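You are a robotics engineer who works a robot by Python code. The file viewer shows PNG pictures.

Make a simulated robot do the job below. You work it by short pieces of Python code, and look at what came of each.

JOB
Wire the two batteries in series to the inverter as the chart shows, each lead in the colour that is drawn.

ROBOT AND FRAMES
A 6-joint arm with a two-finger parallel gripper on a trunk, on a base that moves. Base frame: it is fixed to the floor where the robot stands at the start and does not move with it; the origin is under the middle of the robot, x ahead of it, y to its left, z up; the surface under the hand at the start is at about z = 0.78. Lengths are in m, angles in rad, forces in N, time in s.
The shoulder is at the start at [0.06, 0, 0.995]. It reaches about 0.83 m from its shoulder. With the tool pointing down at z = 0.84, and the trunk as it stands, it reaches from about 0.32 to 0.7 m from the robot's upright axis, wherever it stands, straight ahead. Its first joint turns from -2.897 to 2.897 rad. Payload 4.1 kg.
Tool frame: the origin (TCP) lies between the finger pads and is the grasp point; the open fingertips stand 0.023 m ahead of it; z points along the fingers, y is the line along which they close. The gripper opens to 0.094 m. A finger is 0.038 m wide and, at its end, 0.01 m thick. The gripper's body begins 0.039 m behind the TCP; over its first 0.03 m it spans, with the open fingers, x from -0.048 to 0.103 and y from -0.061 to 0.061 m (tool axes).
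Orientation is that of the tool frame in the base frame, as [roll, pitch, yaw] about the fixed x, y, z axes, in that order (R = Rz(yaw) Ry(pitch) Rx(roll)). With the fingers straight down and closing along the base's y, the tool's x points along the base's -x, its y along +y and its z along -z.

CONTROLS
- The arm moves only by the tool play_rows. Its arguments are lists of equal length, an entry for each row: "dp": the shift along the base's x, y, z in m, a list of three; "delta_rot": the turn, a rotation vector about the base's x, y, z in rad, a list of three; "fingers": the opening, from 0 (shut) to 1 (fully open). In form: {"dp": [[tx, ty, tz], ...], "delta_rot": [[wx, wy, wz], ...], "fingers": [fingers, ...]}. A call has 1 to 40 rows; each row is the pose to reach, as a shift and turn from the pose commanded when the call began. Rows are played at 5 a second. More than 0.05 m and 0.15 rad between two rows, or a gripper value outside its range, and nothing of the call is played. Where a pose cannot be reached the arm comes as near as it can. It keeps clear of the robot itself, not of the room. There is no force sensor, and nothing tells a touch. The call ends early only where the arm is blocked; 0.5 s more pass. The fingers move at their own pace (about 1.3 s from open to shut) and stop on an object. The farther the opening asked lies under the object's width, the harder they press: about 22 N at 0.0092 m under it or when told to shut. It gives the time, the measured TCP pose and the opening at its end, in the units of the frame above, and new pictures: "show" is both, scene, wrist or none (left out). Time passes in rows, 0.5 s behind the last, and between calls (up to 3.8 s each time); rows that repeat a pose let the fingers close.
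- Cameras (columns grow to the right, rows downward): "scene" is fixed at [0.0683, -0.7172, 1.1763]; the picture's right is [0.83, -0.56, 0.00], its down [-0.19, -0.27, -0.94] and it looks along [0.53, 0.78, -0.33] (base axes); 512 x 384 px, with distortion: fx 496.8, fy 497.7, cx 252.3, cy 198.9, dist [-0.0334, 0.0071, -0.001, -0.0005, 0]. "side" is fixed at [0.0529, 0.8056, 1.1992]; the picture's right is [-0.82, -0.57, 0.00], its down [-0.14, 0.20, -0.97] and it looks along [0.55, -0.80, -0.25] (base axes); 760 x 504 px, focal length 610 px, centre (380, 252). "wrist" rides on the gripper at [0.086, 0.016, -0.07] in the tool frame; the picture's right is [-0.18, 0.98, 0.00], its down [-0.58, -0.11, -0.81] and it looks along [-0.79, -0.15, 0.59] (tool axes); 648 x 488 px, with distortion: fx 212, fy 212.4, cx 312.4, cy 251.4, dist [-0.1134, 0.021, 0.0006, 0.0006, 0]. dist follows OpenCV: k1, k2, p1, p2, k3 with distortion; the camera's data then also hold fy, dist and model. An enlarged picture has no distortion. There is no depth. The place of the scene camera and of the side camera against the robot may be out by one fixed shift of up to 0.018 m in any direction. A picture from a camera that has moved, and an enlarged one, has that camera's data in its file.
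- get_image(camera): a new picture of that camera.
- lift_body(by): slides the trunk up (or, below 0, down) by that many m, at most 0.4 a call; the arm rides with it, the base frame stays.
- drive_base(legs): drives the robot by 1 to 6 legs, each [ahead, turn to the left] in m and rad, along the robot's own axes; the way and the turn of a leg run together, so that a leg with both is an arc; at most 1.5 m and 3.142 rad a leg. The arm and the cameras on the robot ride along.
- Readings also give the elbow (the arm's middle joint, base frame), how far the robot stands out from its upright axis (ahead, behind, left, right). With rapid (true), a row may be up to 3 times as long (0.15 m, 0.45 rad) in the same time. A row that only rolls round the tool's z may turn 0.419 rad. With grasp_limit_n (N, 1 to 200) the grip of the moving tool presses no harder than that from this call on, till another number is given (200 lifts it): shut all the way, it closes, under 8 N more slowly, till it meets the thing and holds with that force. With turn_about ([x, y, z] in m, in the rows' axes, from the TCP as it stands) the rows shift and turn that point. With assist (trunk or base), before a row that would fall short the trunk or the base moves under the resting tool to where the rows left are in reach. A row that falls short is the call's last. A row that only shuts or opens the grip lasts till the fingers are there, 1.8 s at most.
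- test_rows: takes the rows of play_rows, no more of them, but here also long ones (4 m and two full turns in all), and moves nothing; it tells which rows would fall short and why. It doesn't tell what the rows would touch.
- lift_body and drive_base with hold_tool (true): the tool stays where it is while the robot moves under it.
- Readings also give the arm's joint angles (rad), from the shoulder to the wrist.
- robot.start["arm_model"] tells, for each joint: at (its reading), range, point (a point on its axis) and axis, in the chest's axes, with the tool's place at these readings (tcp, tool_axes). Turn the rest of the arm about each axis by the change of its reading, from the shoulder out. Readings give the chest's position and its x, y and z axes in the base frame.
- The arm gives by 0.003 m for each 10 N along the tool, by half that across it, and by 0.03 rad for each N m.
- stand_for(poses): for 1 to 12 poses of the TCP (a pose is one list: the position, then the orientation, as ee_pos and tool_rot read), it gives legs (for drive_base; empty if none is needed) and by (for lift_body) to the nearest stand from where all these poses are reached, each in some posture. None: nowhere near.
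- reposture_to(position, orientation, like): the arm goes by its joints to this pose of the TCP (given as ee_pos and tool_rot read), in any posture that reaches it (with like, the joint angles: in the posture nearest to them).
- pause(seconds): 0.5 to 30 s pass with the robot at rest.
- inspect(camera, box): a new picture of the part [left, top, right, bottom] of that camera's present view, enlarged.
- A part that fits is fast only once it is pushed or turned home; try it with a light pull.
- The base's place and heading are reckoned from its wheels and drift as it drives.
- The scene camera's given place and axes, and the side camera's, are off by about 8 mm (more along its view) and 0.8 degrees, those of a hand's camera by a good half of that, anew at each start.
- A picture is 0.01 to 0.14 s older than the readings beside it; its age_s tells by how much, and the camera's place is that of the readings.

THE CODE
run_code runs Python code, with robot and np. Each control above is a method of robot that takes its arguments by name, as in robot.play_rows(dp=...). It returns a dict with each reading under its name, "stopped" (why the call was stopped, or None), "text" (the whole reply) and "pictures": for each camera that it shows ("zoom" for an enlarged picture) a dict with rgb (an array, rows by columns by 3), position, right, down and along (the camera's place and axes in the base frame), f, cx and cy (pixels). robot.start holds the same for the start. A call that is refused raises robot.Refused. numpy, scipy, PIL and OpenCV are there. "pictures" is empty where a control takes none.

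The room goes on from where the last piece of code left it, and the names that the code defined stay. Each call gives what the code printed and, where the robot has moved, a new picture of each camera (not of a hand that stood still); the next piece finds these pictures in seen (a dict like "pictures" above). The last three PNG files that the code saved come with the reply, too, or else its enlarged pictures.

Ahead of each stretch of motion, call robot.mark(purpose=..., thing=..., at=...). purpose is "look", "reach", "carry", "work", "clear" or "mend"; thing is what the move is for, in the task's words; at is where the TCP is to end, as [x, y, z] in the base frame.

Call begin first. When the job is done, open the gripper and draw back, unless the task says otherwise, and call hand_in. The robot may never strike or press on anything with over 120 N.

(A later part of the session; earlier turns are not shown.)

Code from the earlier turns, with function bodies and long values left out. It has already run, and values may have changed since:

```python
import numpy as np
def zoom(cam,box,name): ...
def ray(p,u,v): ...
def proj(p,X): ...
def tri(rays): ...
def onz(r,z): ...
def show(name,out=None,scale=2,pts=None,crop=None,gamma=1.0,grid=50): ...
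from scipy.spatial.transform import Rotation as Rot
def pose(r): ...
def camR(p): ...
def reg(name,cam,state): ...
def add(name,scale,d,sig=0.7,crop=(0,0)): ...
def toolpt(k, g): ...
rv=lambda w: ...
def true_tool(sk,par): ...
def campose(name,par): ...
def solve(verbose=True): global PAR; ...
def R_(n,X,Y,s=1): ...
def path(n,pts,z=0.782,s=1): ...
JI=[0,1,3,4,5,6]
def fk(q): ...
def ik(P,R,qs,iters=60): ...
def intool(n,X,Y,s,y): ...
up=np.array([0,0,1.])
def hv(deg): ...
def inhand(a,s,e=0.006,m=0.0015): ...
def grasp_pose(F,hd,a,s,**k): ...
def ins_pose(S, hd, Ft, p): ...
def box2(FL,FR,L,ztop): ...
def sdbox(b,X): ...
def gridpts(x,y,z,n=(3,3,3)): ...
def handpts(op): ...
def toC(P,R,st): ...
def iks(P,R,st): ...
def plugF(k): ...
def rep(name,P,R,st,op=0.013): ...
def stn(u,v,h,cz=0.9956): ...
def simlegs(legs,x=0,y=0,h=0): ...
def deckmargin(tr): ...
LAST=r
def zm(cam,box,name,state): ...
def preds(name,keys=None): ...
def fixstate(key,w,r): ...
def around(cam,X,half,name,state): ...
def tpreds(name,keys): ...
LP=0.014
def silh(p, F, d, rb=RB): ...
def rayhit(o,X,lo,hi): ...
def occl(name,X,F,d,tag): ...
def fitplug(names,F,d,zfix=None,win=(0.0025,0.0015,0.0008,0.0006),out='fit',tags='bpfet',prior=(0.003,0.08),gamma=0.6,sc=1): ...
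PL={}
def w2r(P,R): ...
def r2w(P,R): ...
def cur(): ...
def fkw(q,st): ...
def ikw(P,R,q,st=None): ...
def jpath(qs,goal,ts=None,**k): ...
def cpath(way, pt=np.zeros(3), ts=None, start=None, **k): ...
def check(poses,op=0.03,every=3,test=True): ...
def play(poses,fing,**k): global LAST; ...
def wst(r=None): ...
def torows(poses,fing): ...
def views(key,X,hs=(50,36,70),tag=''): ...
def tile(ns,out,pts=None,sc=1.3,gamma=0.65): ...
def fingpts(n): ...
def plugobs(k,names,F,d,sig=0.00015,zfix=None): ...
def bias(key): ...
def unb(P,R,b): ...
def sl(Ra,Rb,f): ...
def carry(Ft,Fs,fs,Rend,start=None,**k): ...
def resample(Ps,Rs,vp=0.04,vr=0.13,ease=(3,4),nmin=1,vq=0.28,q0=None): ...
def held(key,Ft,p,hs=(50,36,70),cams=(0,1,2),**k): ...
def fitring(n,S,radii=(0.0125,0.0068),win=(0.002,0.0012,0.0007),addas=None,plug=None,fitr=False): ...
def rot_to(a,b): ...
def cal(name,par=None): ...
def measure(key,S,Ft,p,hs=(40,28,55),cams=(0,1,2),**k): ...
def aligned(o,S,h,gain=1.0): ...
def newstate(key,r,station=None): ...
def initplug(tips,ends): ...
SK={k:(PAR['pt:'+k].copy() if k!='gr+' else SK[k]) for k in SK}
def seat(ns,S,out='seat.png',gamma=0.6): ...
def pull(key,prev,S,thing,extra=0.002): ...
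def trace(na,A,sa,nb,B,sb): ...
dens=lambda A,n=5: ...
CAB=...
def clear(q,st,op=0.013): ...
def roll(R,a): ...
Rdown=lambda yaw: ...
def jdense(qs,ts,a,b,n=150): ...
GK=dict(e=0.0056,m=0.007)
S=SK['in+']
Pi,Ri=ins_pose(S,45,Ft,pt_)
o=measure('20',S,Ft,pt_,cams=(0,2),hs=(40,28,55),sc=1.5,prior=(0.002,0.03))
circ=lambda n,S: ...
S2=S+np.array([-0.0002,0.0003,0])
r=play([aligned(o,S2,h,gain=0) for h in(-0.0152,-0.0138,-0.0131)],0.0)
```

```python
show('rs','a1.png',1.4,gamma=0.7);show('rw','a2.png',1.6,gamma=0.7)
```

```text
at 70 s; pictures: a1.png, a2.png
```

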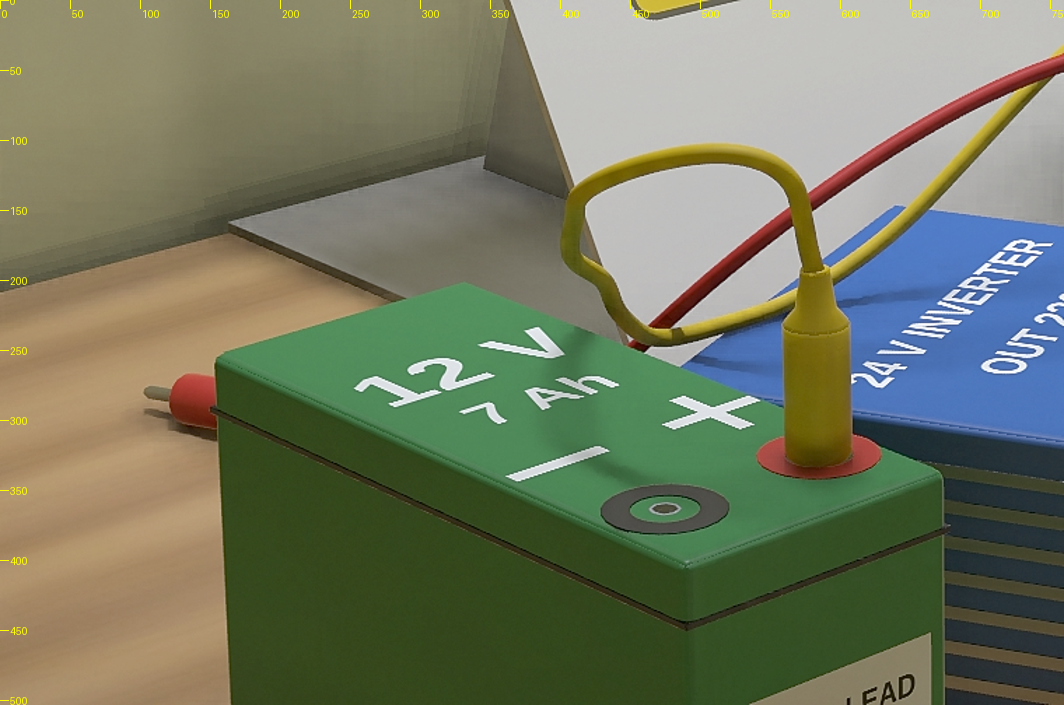

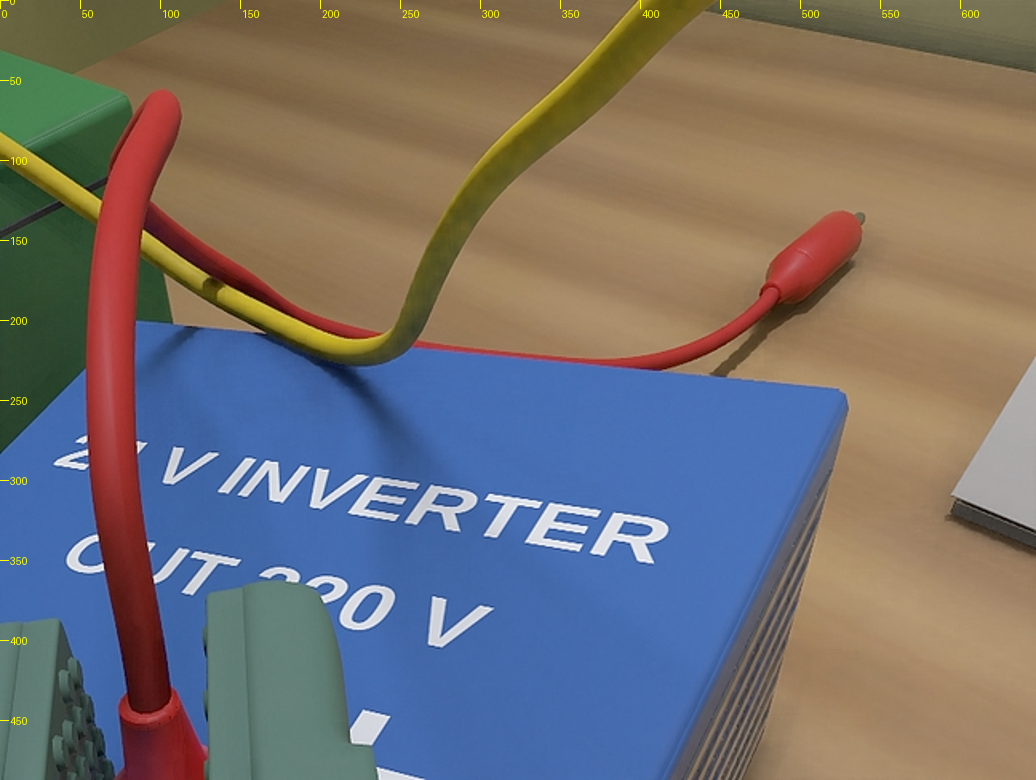

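```python
T=tri([R_('rw',862,216,1.6),R_('rs',144,392,1.4)]);print(T)
F,d=initplug([R_('rw',862,216,1.6)],[R_('rw',772,292,1.6)]); print(F,d)
F=T[0]-d*LP
F,d=fitplug(['rw','rs','rc'],F,d,zfix=0.7868,win=(0.002,0.0012,0.0008,0.0006)); PL['r2']=(F,d); hd=np.degrees(np.arctan2(d[1],d[0]))
CAB['rplug']=np.linspace(SK['in+'],SK['in+']+up*0.039,6)
CAB['rcab']=dens(np.array([SK['in+']+up*0.039,SK['in+']+[0.008,0.006,0.06],[0.58,0.05,0.90],[0.65,0.10,0.858],[0.70,0.125,0.81]]),8)
st=wst()
for a in(33,38,42):
    P_,R__=grasp_pose(F,hd,a,1); s=iks(P_,R__,st); print(a,[q[JI].round(2).tolist() for q in s],clear(s[0],st,0.024)[:5] if s else '')
P_,R__=grasp_pose(F,hd,90,-1,**GK); s=iks(P_,R__,st); print(90,[q[JI].round(2).tolist() for q in s],clear(s[0],st,0.024)[:5] if s else '')
for h in(10,25,40,60,90): 
    P_,R__=ins_pose(SK['gy+'],h,*inhand(90,-1,**GK)); s=iks(P_,R__,st); print('hor',h,[q[JI].round(2).tolist() for q in s][:1],clear(s[0],st,0.024)[:4] if s else '')
for h in(20,40,70,90): 
    P_,R__=ins_pose(SK['gy+'],h,*inhand(33,1)); s=iks(P_,R__,st); print('tilt',h,[q[JI].round(2).tolist() for q in s][:1],clear(s[0],st,0.024)[:4] if s else '')
```

```text
(array([0.84741405, 0.09192701, 0.7840959 ]), [0.0007, 0.0007])
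len 0.0422
[0.83127784 0.08920181 0.787     ] [ 0.99981763 -0.0190973   0.        ]
F [0.8337 0.0913 0.7851] d [1.    0.001 0.01 ] hd 0.1 {'rw': (39, 0.14), 'rs': (25, 0.25), 'rc': (20, 0.2)}
33 [] 
38 [] 
42 [] 
90 [[-0.16, 0.97, 1.21, 0.0, 0.96, -0.01]] [(-0.001, 'fing', 'table'), (0.026, 'body', 'chart'), (0.034, 'cam', 'rcab'), (0.041, 'wrist', 'chart'), (0.047, 'cam', 'inv')]
hor 10 [[0.89, 0.6, 2.43, 1.9, 1.54, 0.1]] [(0.007, 'fing', 'grey'), (0.012, 'fing', 'yplug'), (0.017, 'fing', 'ycab'), (0.033, 'body', 'grey')]
hor 25 [[0.92, 0.65, 2.27, 1.61, 1.56, 0.22]] [(0.007, 'fing', 'grey'), (0.017, 'fing', 'yplug'), (0.022, 'fing', 'ycab'), (0.035, 'body', 'grey')]
hor 40 [[0.91, 0.72, 2.09, 1.37, 1.64, 0.33]] [(0.007, 'fing', 'grey'), (0.022, 'fing', 'yplug'), (0.027, 'fing', 'ycab'), (0.037, 'body', 'grey')]
hor 60 [[0.85, 0.82, 1.84, 1.12, 1.8, 0.43]] [(0.008, 'fing', 'grey'), (0.027, 'fing', 'yplug'), (0.031, 'fing', 'ycab'), (0.043, 'body', 'grey')]
hor 90 [] 
tilt 20 [[0.68, 0.18, 2.29, 0.94, 0.68, -1.97]] [(0.007, 'fing', 'grey'), (0.015, 'fing', 'yplug'), (0.025, 'fing', 'ycab'), (0.054, 'body', 'ycab')]
tilt 40 [[0.7, 0.28, 2.14, 0.78, 0.89, -2.14]] [(0.007, 'fing', 'grey'), (0.022, 'fing', 'yplug'), (0.031, 'fing', 'ycab'), (0.061, 'body', 'ycab')]
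tilt 70 [[0.67, 0.43, 1.91, 0.55, 1.16, -2.38]] [(0.009, 'fing', 'grey'), (0.026, 'fing', 'yplug'), (0.035, 'fing', 'ycab'), (0.064, 'body', 'ycab')]
tilt 90 [[0.61, 0.52, 1.77, 0.41, 1.31, -2.56]] [(0.003, 'fing', 'grey'), (0.022, 'fing', 'yplug'), (0.031, 'fing', 'ycab'), (0.057, 'body', 'grey')]
at 70 s; pictures: fit.png
```

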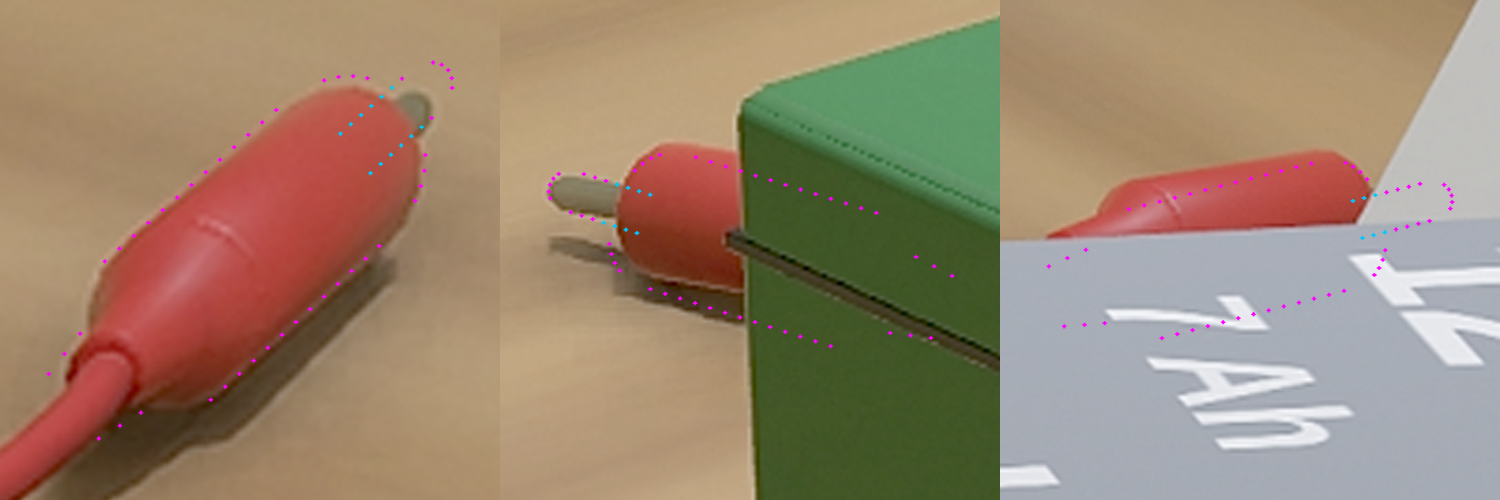

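```python
Tp=np.array([0.8455,0.0925,0.7855]); o_,d_=R_('rw',772,292,1.6)
ts=np.linspace(0.2,0.45,2000); E=o_+ts[:,None]*d_; dist=np.linalg.norm(E-Tp,axis=1); j=np.where(dist<0.052)[0][0]; E=E[j]; d=(Tp-E)/np.linalg.norm(Tp-E); print(E,d)
F,d=fitplug(['rw','rs','rc'],Tp-d*LP,d,win=(0.002,0.0015,0.001,0.0008,0.0006)); PL['r2']=(F,d); hd=np.degrees(np.arctan2(d[1],d[0]))
```

```text
[0.79382022 0.08808316 0.78912599] [ 0.99394192  0.08494785 -0.06973754]
F [0.8324 0.0911 0.7862] d [ 0.991  0.105 -0.089] hd 6.0 {'rw': (37, 0.22), 'rs': (42, 0.22), 'rc': (26, 0.25)}
at 70 s; pictures: fit.png
```

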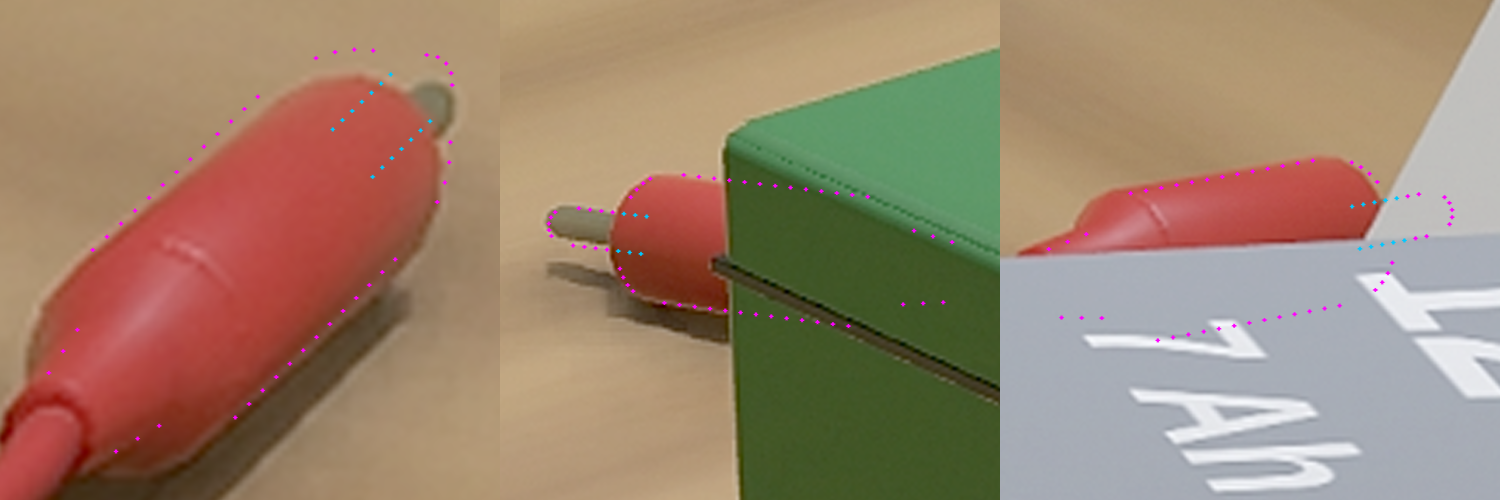

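```python
F=np.array([0.8324,0.0911,0.7868]); hd=6.0
Pg,Rg=grasp_pose(F,hd,90,-1,**GK); Ppre=Pg+up*0.03
Pc,Rc=cur(); zb=-Rc[:,2]; P1_=Pc+zb*0.014+up*0.004; P2_=Pc+zb*0.022+up*0.035+np.array([0.004,-0.004,0])
ret=cpath([(P1_,Rc),(P2_,Rc)],vp=0.015,ease=(2,0))
qa=ikw(P2_,Rc,LAST['joint angles']); qb=ikw(Ppre,Rg,[-0.16,0.9,0,1.2,0,1,0]); print(qa.round(2),qb.round(2))
way=[(np.array([0.53,0.005,0.965]),sl(Rc,Rg,0.25)),(np.array([0.63,0.055,0.995]),sl(Rc,Rg,0.6)),(np.array([0.76,0.10,0.95]),sl(Rc,Rg,0.92)),(Ppre+np.array([-0.003,0.004,0.035]),Rg),(Ppre,Rg)]
print(np.degrees(Rot.from_matrix(Rg@Rc.T).magnitude()))
pathR=cpath(way,start=(P2_,Rc),vp=0.04,vr=0.125,ease=(0,3),q0=qa); print(len(pathR))
_=check(ret+pathR,op=0.026,every=2)
```

```text
[0.83 0.56 0.   2.43 1.35 1.6  0.14] [-0.16  0.91  0.    1.21  0.    1.02 -0.12]
152.69440138444764
25
0 [0.517 0.003 0.877] [0.77 0.69 2.42 1.41 1.58 0.03]  [(0.006, 'fing', 'rplug'), (0.008, 'fing', 'inv')]
2 [ 0.509 -0.009  0.889] [0.82 0.65 2.42 1.36 1.59 0.07]  [(0.01, 'fing', 'rplug'), (0.014, 'fing', 'rcab')]
4 [ 0.508 -0.014  0.912] [0.83 0.56 2.43 1.35 1.6  0.14]  [(0.012, 'fing', 'rplug'), (0.016, 'fing', 'rcab')]
6 [ 0.513 -0.008  0.935] [0.78 0.46 2.38 1.24 1.6  0.13]  [(0.021, 'fing', 'rcab'), (0.021, 'fing', 'rplug')]
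8 [ 0.522 -0.001  0.955] [0.71 0.38 2.3  1.13 1.59 0.11]  [(0.023, 'fing', 'rcab'), (0.028, 'body', 'ycab')]
10 [0.534 0.008 0.968] [0.62 0.33 2.23 1.03 1.57 0.07]  [(0.023, 'body', 'ycab'), (0.027, 'fing', 'rcab')]
12 [0.555 0.02  0.979] [0.51 0.3  2.13 0.95 1.54 0.05]  [(0.032, 'body', 'ycab'), (0.034, 'fing', 'rcab')]
14 [0.583 0.034 0.989] [0.39 0.29 2.02 0.86 1.49 0.04]  [(0.032, 'body', 'ycab'), (0.047, 'fing', 'rcab')]
16 [0.613 0.048 0.994] [0.27 0.31 1.89 0.75 1.45 0.03]  [(0.047, 'body', 'ycab'), (0.06, 'fing', 'ycab')]
18 [0.645 0.061 0.994] [0.16 0.36 1.76 0.62 1.4  0.02]  [(0.075, 'fing', 'ycab'), (0.077, 'body', 'ycab')]
20 [0.684 0.078 0.986] [0.05 0.44 1.61 0.48 1.35 0.01]  [(0.09, 'fing', 'rcab'), (0.093, 'fing', 'ycab')]
22 [0.723 0.093 0.971] [-0.05  0.53  1.47  0.33  1.3  -0.01]  [(0.092, 'body', 'chart'), (0.098, 'fing', 'rcab')]
24 [0.757 0.1   0.952] [-0.13  0.63  1.35  0.16  1.24 -0.05]  [(0.072, 'body', 'chart'), (0.082, 'fing', 'chart')]
26 [0.798 0.095 0.891] [-0.16  0.81  1.22  0.03  1.13 -0.1 ]  [(0.038, 'body', 'chart'), (0.057, 'fing', 'chart')]
28 [0.806 0.09  0.844] [-0.16  0.89  1.21 -0.    1.03 -0.12]  [(0.027, 'body', 'chart'), (0.04, 'fing', 'table')]
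29 [0.807 0.088 0.834] [-0.16  0.91  1.21 -0.    1.02 -0.12]  [(0.024, 'body', 'chart'), (0.031, 'fing', 'table')]
every row is in reach
at 70 s; pictures: scene, wrist, side
```

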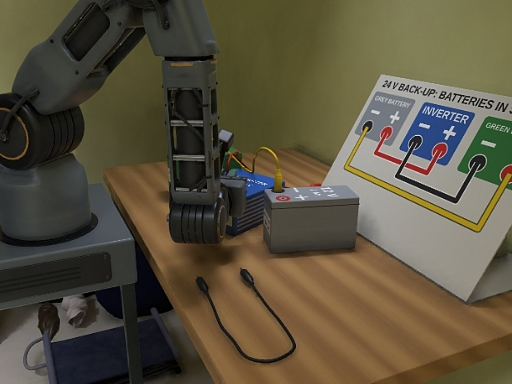

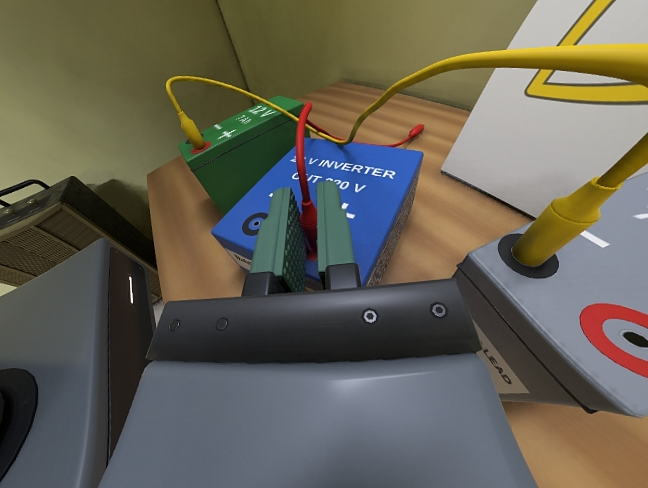

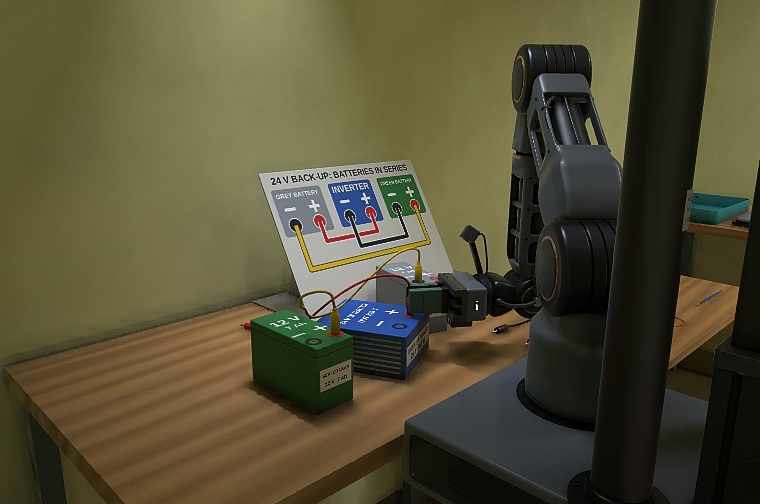

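```python
robot.mark(purpose='clear',thing='red plug in inverter +',at=P2_.round(3).tolist())
r=play([cur()]+ret,0.27)
pathR=cpath(way,vp=0.04,vr=0.12,ease=(1,3))
robot.mark(purpose='reach',thing='red lead, second plug',at=Pg.round(3).tolist())
r=play(pathR,0.29)
newstate('24',r)
ns=views('24',F-0.01*d+up*0.005,hs=(50,36,70))
F3,d3=fitplug(ns[2:],F,d,zfix=0.7868,out='f2',win=(0.004,0.003,0.0015,0.001,0.0006),sc=1.3)
F4,d4=fitplug(ns,F3,d3,sc=1.3)
```

```text
t 72.0 meas-cmd mm [-1.  -0.1  0.4] mrad [4. 3. 3.] open 0.0259 q [0.83 0.56 2.44 1.35 1.6  0.14] chest [0.1741, 0.1072, 0.995]
t 77.7 meas-cmd mm [-0.4  1.3  0.2] mrad [2. 0. 3.] open 0.0274 q [-0.16  0.91  1.22  0.    1.01 -0.13] chest [0.1741, 0.1074, 0.995]
state 24 P [0.8072 0.0879 0.8352] cam-ee (array([ 0.0002, -0.0012,  0.0016]), array([ 0.0005, -0.0015, -0.0017]))
F [0.8309 0.0919 0.7868] d [ 0.997  0.057 -0.058] hd 3.3 {'wrist24': (50, 0.06)}
F [0.8318 0.0918 0.7862] d [ 0.996  0.057 -0.071] hd 3.3 {'side24': (31, 0.17), 'scene24': (30, 0.1), 'wrist24': (49, 0.06)}
at 78 s; pictures: scene, wrist, side, f2.png, fit.png
```

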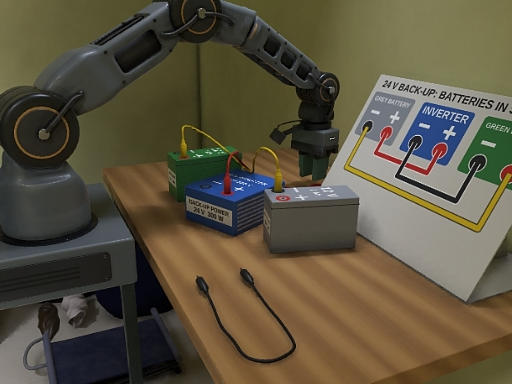

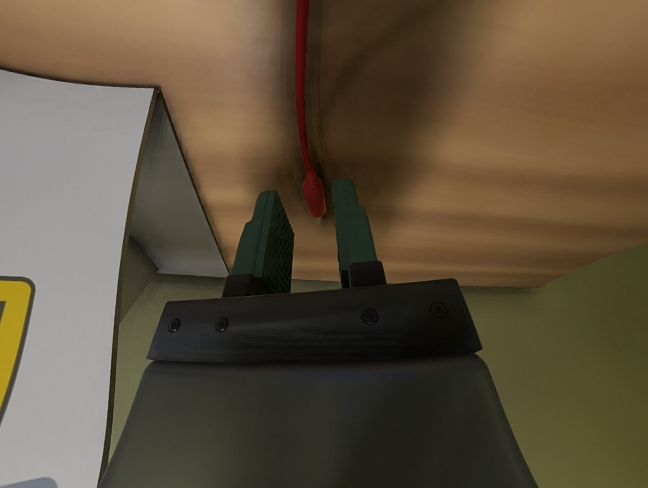

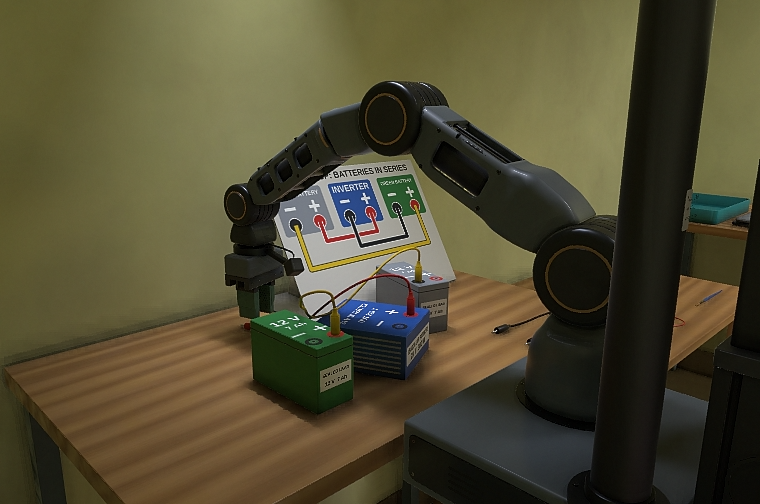

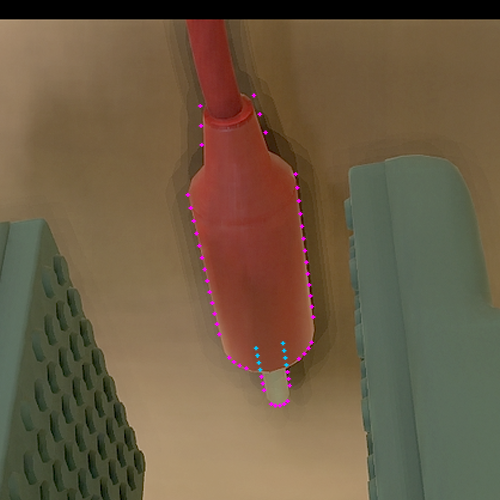

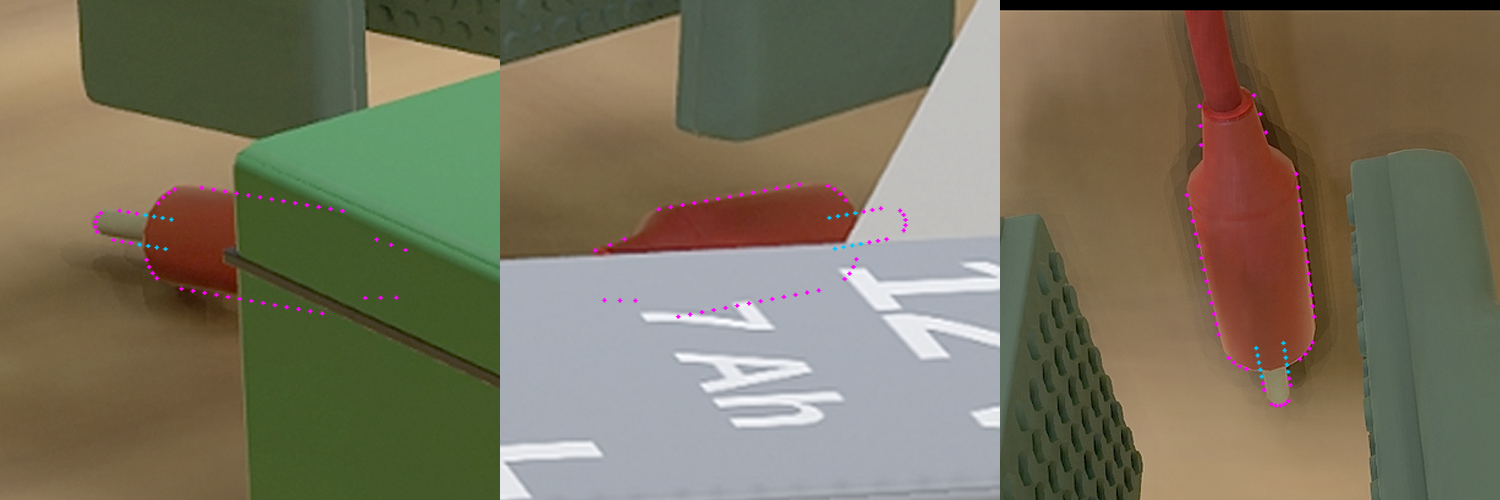

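```python
F=np.array([0.8314,0.0918,0.7868]);hd=3.3
Pg,Rg=grasp_pose(F,hd,90,-1,**GK)
b=bias('24'); print(b[0]); b=(b[0]*0.7,np.eye(3)); tgt=unb(Pg,Rg,b)
r=play(cpath([(tgt[0]+up*0.014,tgt[1]),tgt],vp=0.009,ease=(1,3)),0.26)
r=play([cur()],0.0)
newstate('25',r)
Ft,pt_=inhand(90,-1,**GK); pt_=np.array([-np.cos(0.068),0,np.sin(0.068)])
o=held('25',Ft,pt_,prior=(0.001,0.02),sc=1.3)
S=SK['gy+']; Pi,Ri=ins_pose(S,25,Ft,pt_)
Fc=cur()[0]+cur()[1]@Ft
del CAB['rcab']
path7=carry(Ft,[Fc+[-0.004,0.002,0.028],(0.795,0.095,0.89),(0.715,0.045,0.965),(0.63,-0.06,0.985),(0.575,-0.118,0.95),(0.559,-0.114,0.915),S+up*0.023],[0.0,0.06,0.3,0.62,0.88,0.985,1],Ri,vp=0.028,vr=0.1)
print(len(path7));_=check(path7,op=0.013,every=2)
```

```text
[-0.00028147  0.00070026  0.00099933]
t 79.3 meas-cmd mm [-0.5  1.2  0.5] mrad [ 4. -4.  3.] open 0.0249 q [-0.16  0.96  1.23  0.    0.96 -0.08] chest [0.1741, 0.1073, 0.995]
t 80.0 meas-cmd mm [-0.4  1.3  0.3] mrad [ 4. -4.  3.] open 0.0111 q [-0.16  0.96  1.23  0.    0.96 -0.08] chest [0.1742, 0.1073, 0.995]
state 25 P [0.807  0.089  0.8036] cam-ee (array([ 0.0017, -0.0017, -0.0005]), array([-0.0027,  0.002 ,  0.001 ]))
F [0.8324 0.0918 0.7859] d [ 0.996  0.069 -0.06 ] hd 3.9 {'side25': (8, 0.17), 'scene25': (1, 0.23), 'wrist25': (5, 0.4)}
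in hand [-0.0263 -0.      0.0177] [-0.998  0.008  0.063] a -86.4 C2 margin 0.0070
35
0 [0.805 0.09  0.81 ] [-0.16  0.95  1.23  0.    0.97 -0.07]  [(0.007, 'fing', 'table'), (0.024, 'body', 'chart')]
2 [0.799 0.092 0.844] [-0.16  0.87  1.26  0.02  1.02 -0.07]  [(0.031, 'body', 'chart'), (0.04, 'fing', 'table')]
4 [0.777 0.094 0.895] [-0.14  0.73  1.34  0.1   1.09 -0.05]  [(0.037, 'body', 'chart'), (0.063, 'fing', 'chart')]
6 [0.754 0.092 0.93 ] [-0.09  0.63  1.42  0.23  1.15 -0.02]  [(0.057, 'body', 'chart'), (0.074, 'fing', 'chart')]
8 [0.732 0.08  0.956] [-0.02  0.55  1.5   0.37  1.2   0.01]  [(0.079, 'body', 'chart'), (0.09, 'fing', 'chart')]
10 [0.709 0.062 0.977] [0.07 0.47 1.58 0.5  1.25 0.02]  [(0.099, 'fing', 'ycab'), (0.1, 'body', 'ycab')]
12 [0.688 0.043 0.989] [0.16 0.42 1.66 0.62 1.29 0.04]  [(0.088, 'body', 'ycab'), (0.092, 'fing', 'ycab')]
14 [0.67  0.023 0.996] [0.26 0.39 1.72 0.73 1.34 0.06]  [(0.075, 'body', 'ycab'), (0.086, 'fing', 'ycab')]
16 [ 6.530e-01 -1.000e-03  1.003e+00] [0.36 0.37 1.78 0.84 1.39 0.08]  [(0.063, 'body', 'ycab'), (0.075, 'fing', 'ycab')]
18 [ 0.636 -0.026  1.008] [0.46 0.37 1.82 0.93 1.44 0.12]  [(0.052, 'body', 'ycab'), (0.062, 'fing', 'ycab')]
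20 [ 0.619 -0.05   1.011] [0.56 0.37 1.87 1.02 1.49 0.16]  [(0.054, 'fing', 'ycab'), (0.055, 'body', 'ycab')]
22 [ 0.604 -0.071  1.01 ] [0.65 0.37 1.93 1.1  1.52 0.21]  [(0.048, 'fing', 'ycab'), (0.062, 'body', 'ycab')]
24 [ 0.589 -0.093  1.004] [0.73 0.39 1.98 1.19 1.54 0.26]  [(0.041, 'fing', 'ycab'), (0.06, 'fing', 'yplug')]
26 [ 0.575 -0.111  0.993] [0.81 0.42 2.03 1.27 1.54 0.31]  [(0.04, 'fing', 'ycab'), (0.051, 'fing', 'yplug')]
28 [ 0.562 -0.121  0.98 ] [0.86 0.43 2.11 1.36 1.53 0.35]  [(0.037, 'fing', 'ycab'), (0.044, 'fing', 'yplug')]
30 [ 0.55  -0.122  0.961] [0.9  0.45 2.21 1.47 1.51 0.36]  [(0.029, 'fing', 'ycab'), (0.032, 'fing', 'yplug')]
32 [ 0.545 -0.12   0.941] [0.92 0.49 2.28 1.56 1.5  0.35]  [(0.022, 'fing', 'yplug'), (0.025, 'fing', 'ycab')]
34 [ 0.545 -0.117  0.924] [0.91 0.53 2.29 1.59 1.49 0.31]  [(0.017, 'fing', 'yplug'), (0.021, 'fing', 'ycab')]
every row is in reach
at 80 s; pictures: scene, wrist, side, fit.png
```

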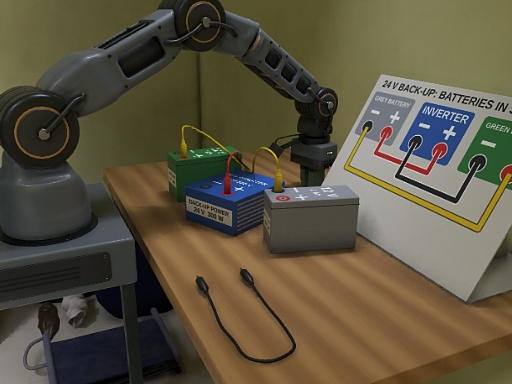

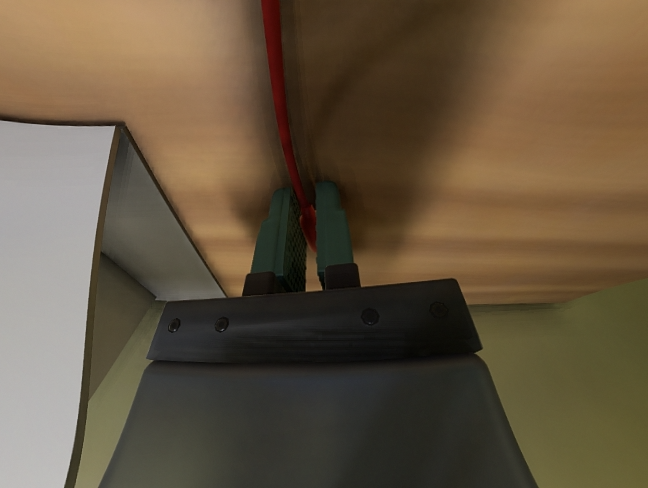

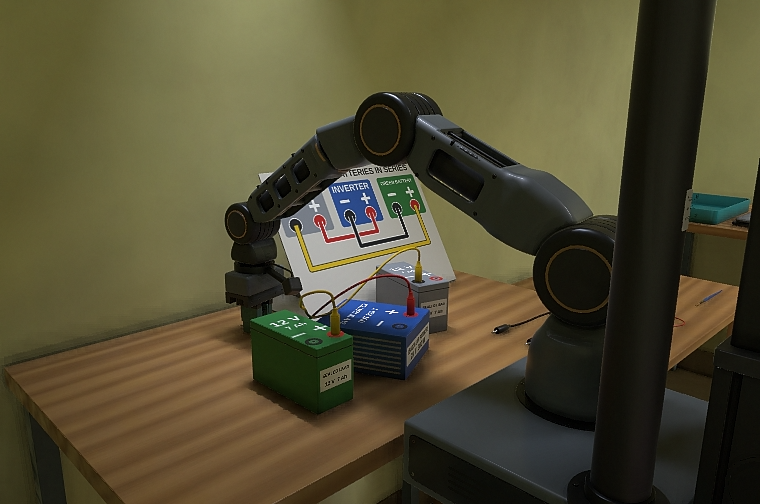

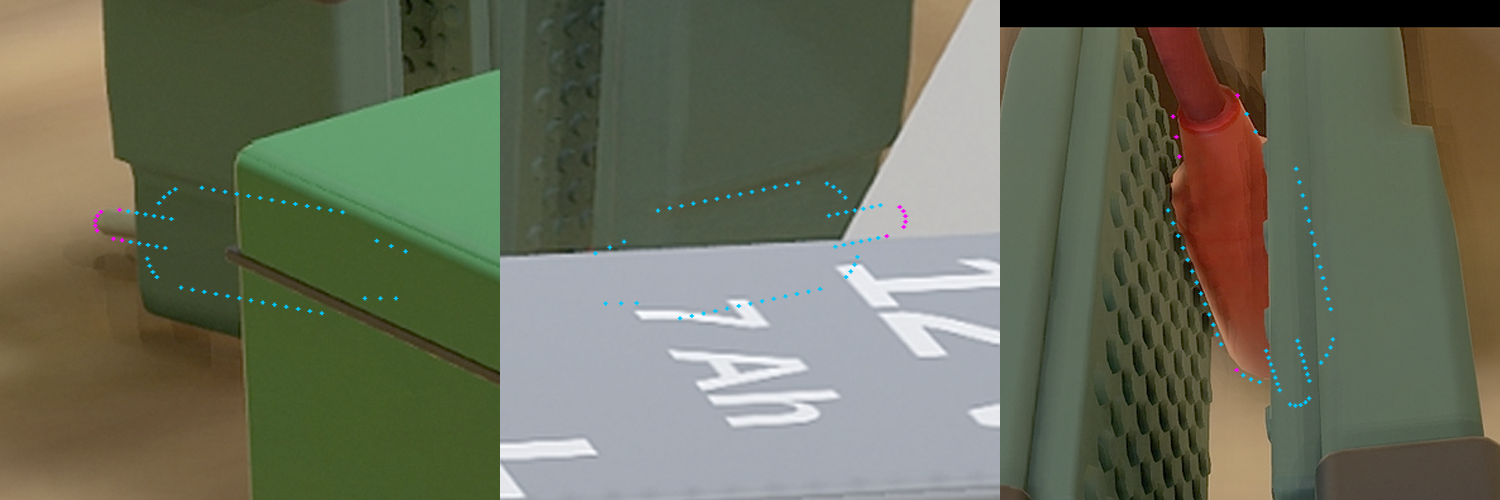

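```python
robot.mark(purpose='carry',thing='red lead, second plug to grey battery +',at=Pi.round(3).tolist())
r=play(path7[:23],0.0)
newstate('26',r)
o=held('26',Ft,pt_,sc=1.4,prior=(0.002,0.05))
```

```text
t 85.1 meas-cmd mm [0.6 0.5 1.3] mrad [-1. -3. -2.] open 0.0111 q [0.65 0.37 1.93 1.11 1.52 0.21] chest [0.1741, 0.1074, 0.995]
state 26 P [ 0.6055 -0.0722  1.0113] cam-ee (array([-0.0007, -0.0002, -0.0004]), array([0.0003, 0.0011, 0.0007]))
F [ 0.6218 -0.0711  0.9845] d [ 0.373 -0.504 -0.779] hd -53.5 {'side26': (26, 0.05), 'scene26': (13, 0.06), 'wrist26': (6, 0.16)}
in hand [-0.0266  0.0006  0.018 ] [-0.997  0.028  0.069] a -86.0 C2 margin 0.0072
at 85 s; pictures: scene, wrist, side, fit.png
```

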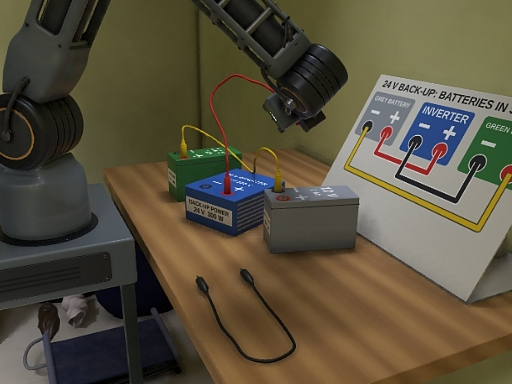

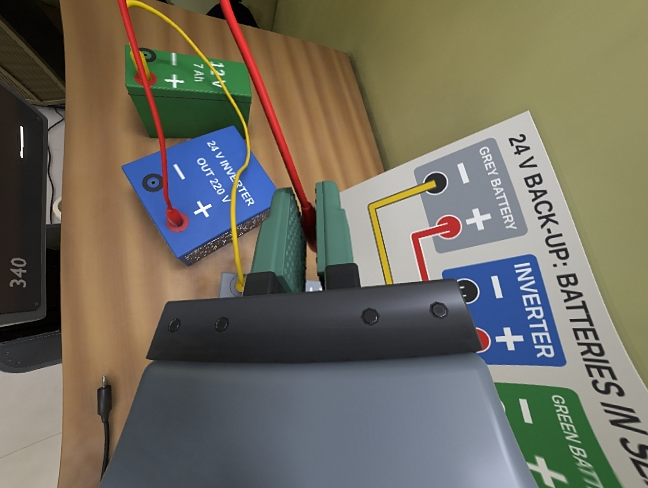

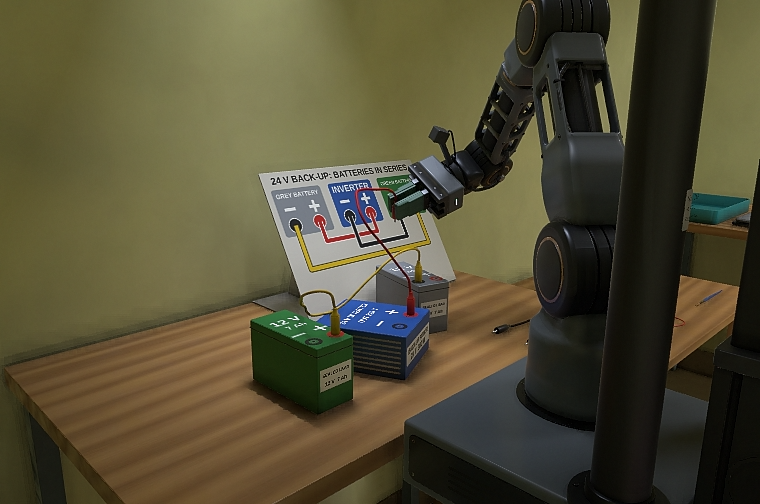

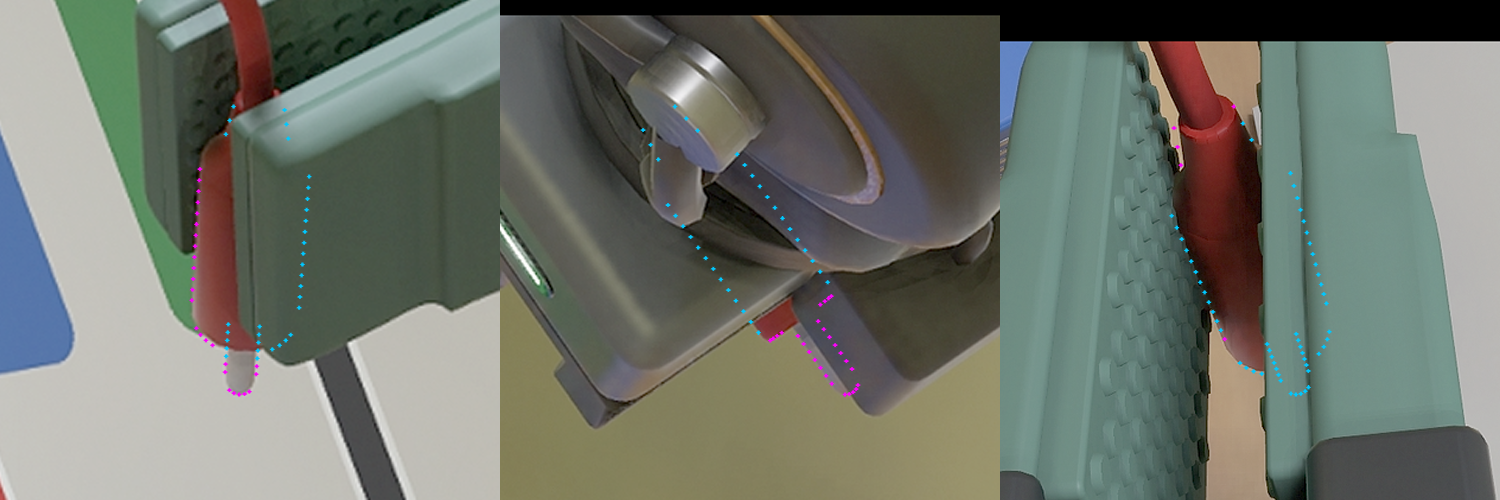

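```python
r=play(path7[23:],0.0)
newstate('27',r)
o=measure('27',S,np.array([-0.0263,0.0,0.0178]),np.array([-0.998,0,0.065]),cams=(0,2),hs=(40,28,55),sc=1.5,prior=(0.002,0.03))
show('wrist27','w.png',1.6,pts=circ('wrist27',S),gamma=0.7)
show('scene27','w2.png',1.2,pts=circ('scene27',S),gamma=0.7)
```

```text
t 88.2 meas-cmd mm [0.1 0.2 1. ] mrad [ 2. -1.  1.] open 0.0111 q [0.91 0.53 2.3  1.59 1.49 0.32] chest [0.1741, 0.1072, 0.995]
state 27 P [ 0.5467 -0.1184  0.9255] cam-ee (array([ 0.0008, -0.0002,  0.0003]), array([-0.0006,  0.0016,  0.001 ]))
ring side27  [ 0.5586 -0.1098  0.8742] 91 med px 0.38 
ring lost wrist27
F [ 0.5602 -0.1099  0.8975] d [ 0.015 -0.003 -1.   ] hd -12.6 {'side27': (27, 0.13), 'wrist27': (6, 0.11)}
in hand [-0.0269  0.0003  0.0182] [-0.997  0.011  0.078] a -85.5 C2 margin 0.0075
tip - socket mm [1.6 0.2 9.3] face [ 1.4  0.2 23.3] tilt deg 0.9
   side27 offs [0.1 0.  0.1]
   wrist27 offs [0. 0. 0.]
at 88 s; pictures: scene, wrist, side, fit.png, w.png, w2.png
```

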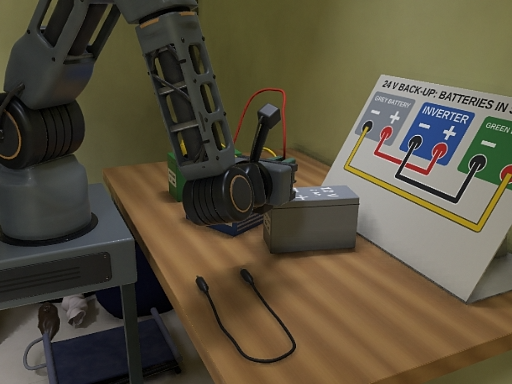

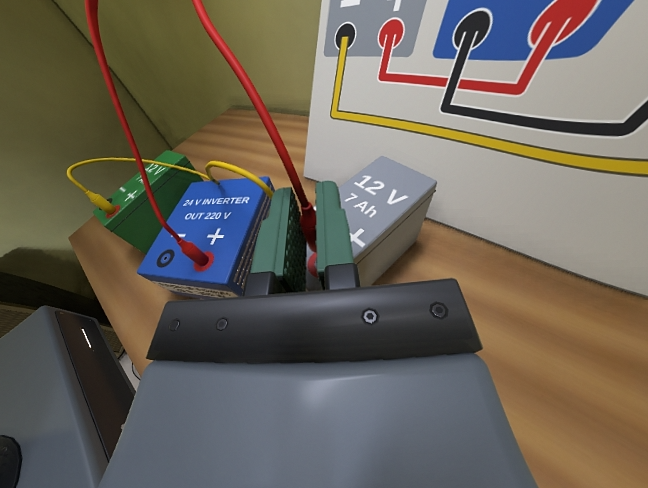

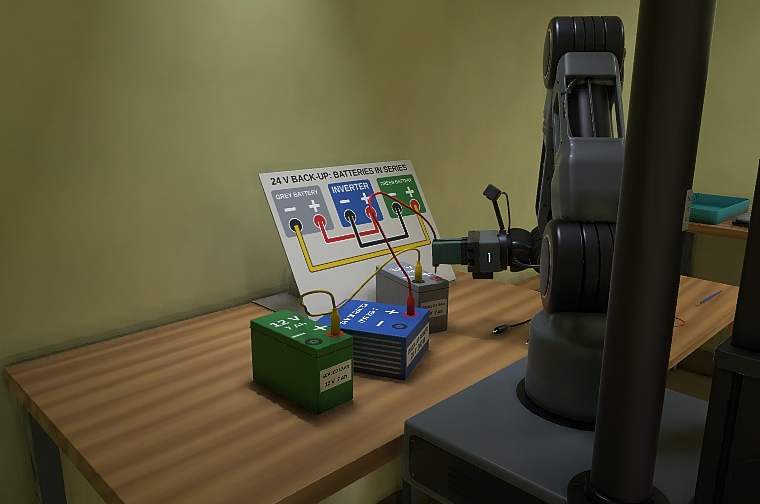

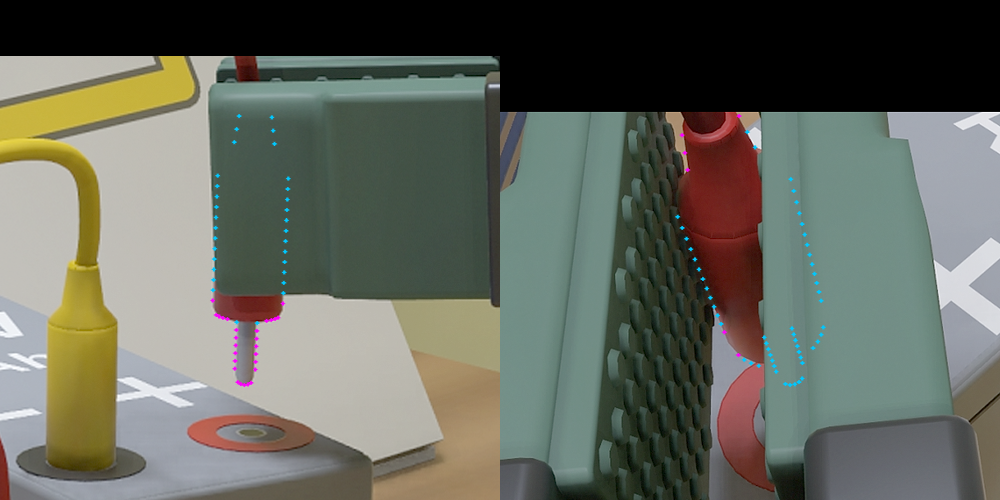

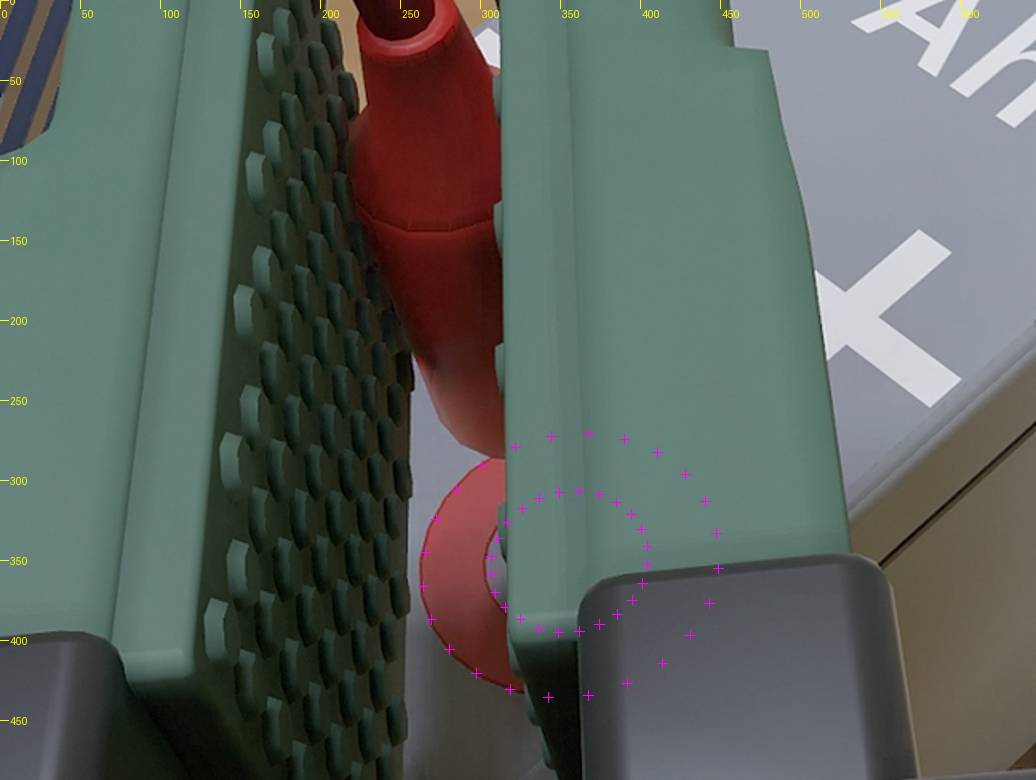

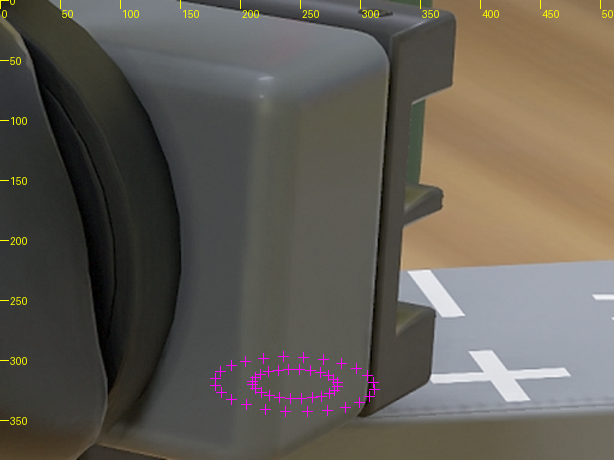

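```python
S2=S+np.array([-0.0001,0.0002,0])
robot.mark(purpose='work',thing='press red plug into grey battery +',at=Pi.round(3).tolist())
r=play([aligned(o,S2,h,gain=0.5) for h in(0.0065,0.0035,0.001,-0.0012,-0.0035,-0.0055)],0.0)
newstate('28',r)
o2=measure('28',S,o[0],o[1],cams=(0,),sc=1.3,tags='bft',prior=(0.001,0.02))
```

```text
t 89.9 meas-cmd mm [ 0.2 -0.3  2.5] mrad [-3. -4.  2.] open 0.0111 q [0.92 0.57 2.29 1.59 1.49 0.28] chest [0.1741, 0.1072, 0.9951]
state 28 P [ 0.5448 -0.1194  0.9123] cam-ee (array([-0.0002, -0.0012,  0.0001]), array([-0.    ,  0.0017, -0.0016]))
ring side28  [ 0.5587 -0.1101  0.8742] 88 med px 0.60 
F [ 0.5589 -0.1106  0.8839] d [ 0.009 -0.01  -1.   ] hd -47.5 {'side28': (11, 0.06)}
in hand [-0.027   0.0003  0.019 ] [-0.997  0.013  0.076] a -85.6 C2 margin 0.0077
tip - socket mm [ 0.2 -0.7 -4.3] face [ 0.  -0.5  9.7] tilt deg 0.8
   side28 offs [0.1 0.1 0. ]
at 90 s; pictures: scene, wrist, side, fit.png
```

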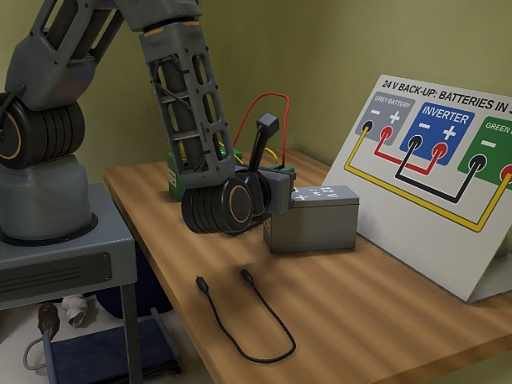

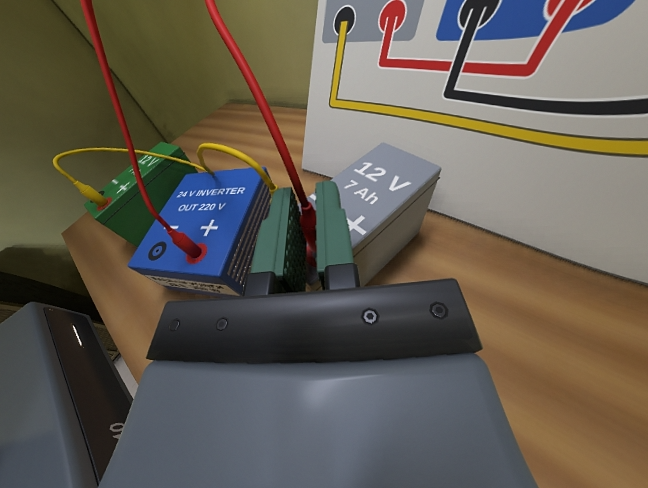

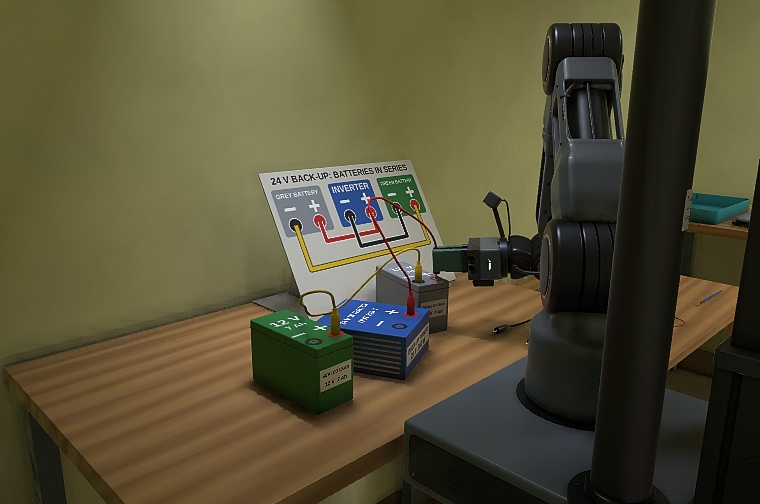

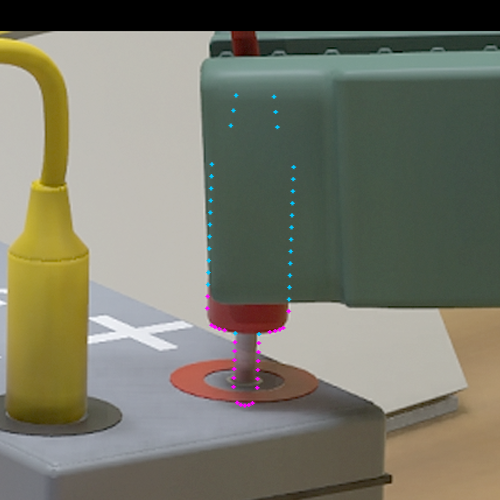

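```python
r=play([aligned(o,S2,h,gain=0.5) for h in(-0.0085,-0.0115,-0.0145,-0.0165,-0.0175)],0.0)
newstate('29',r)
views('29',S+up*0.017,hs=(40,0,0)); seat(['side28','side29'],S)
```

```text
t 91.1 meas-cmd mm [-0.8 -0.7  4.1] mrad [-1. -8.  3.] open 0.011 q [0.92 0.61 2.28 1.59 1.5  0.26] chest [0.1744, 0.1059, 0.9952]
state 29 P [ 0.5442 -0.1188  0.9024] cam-ee (array([0.0006, 0.0009, 0.0011]), array([ 0.0013,  0.001 , -0.0005]))
at 91 s; pictures: scene, wrist, side, seat.png
```

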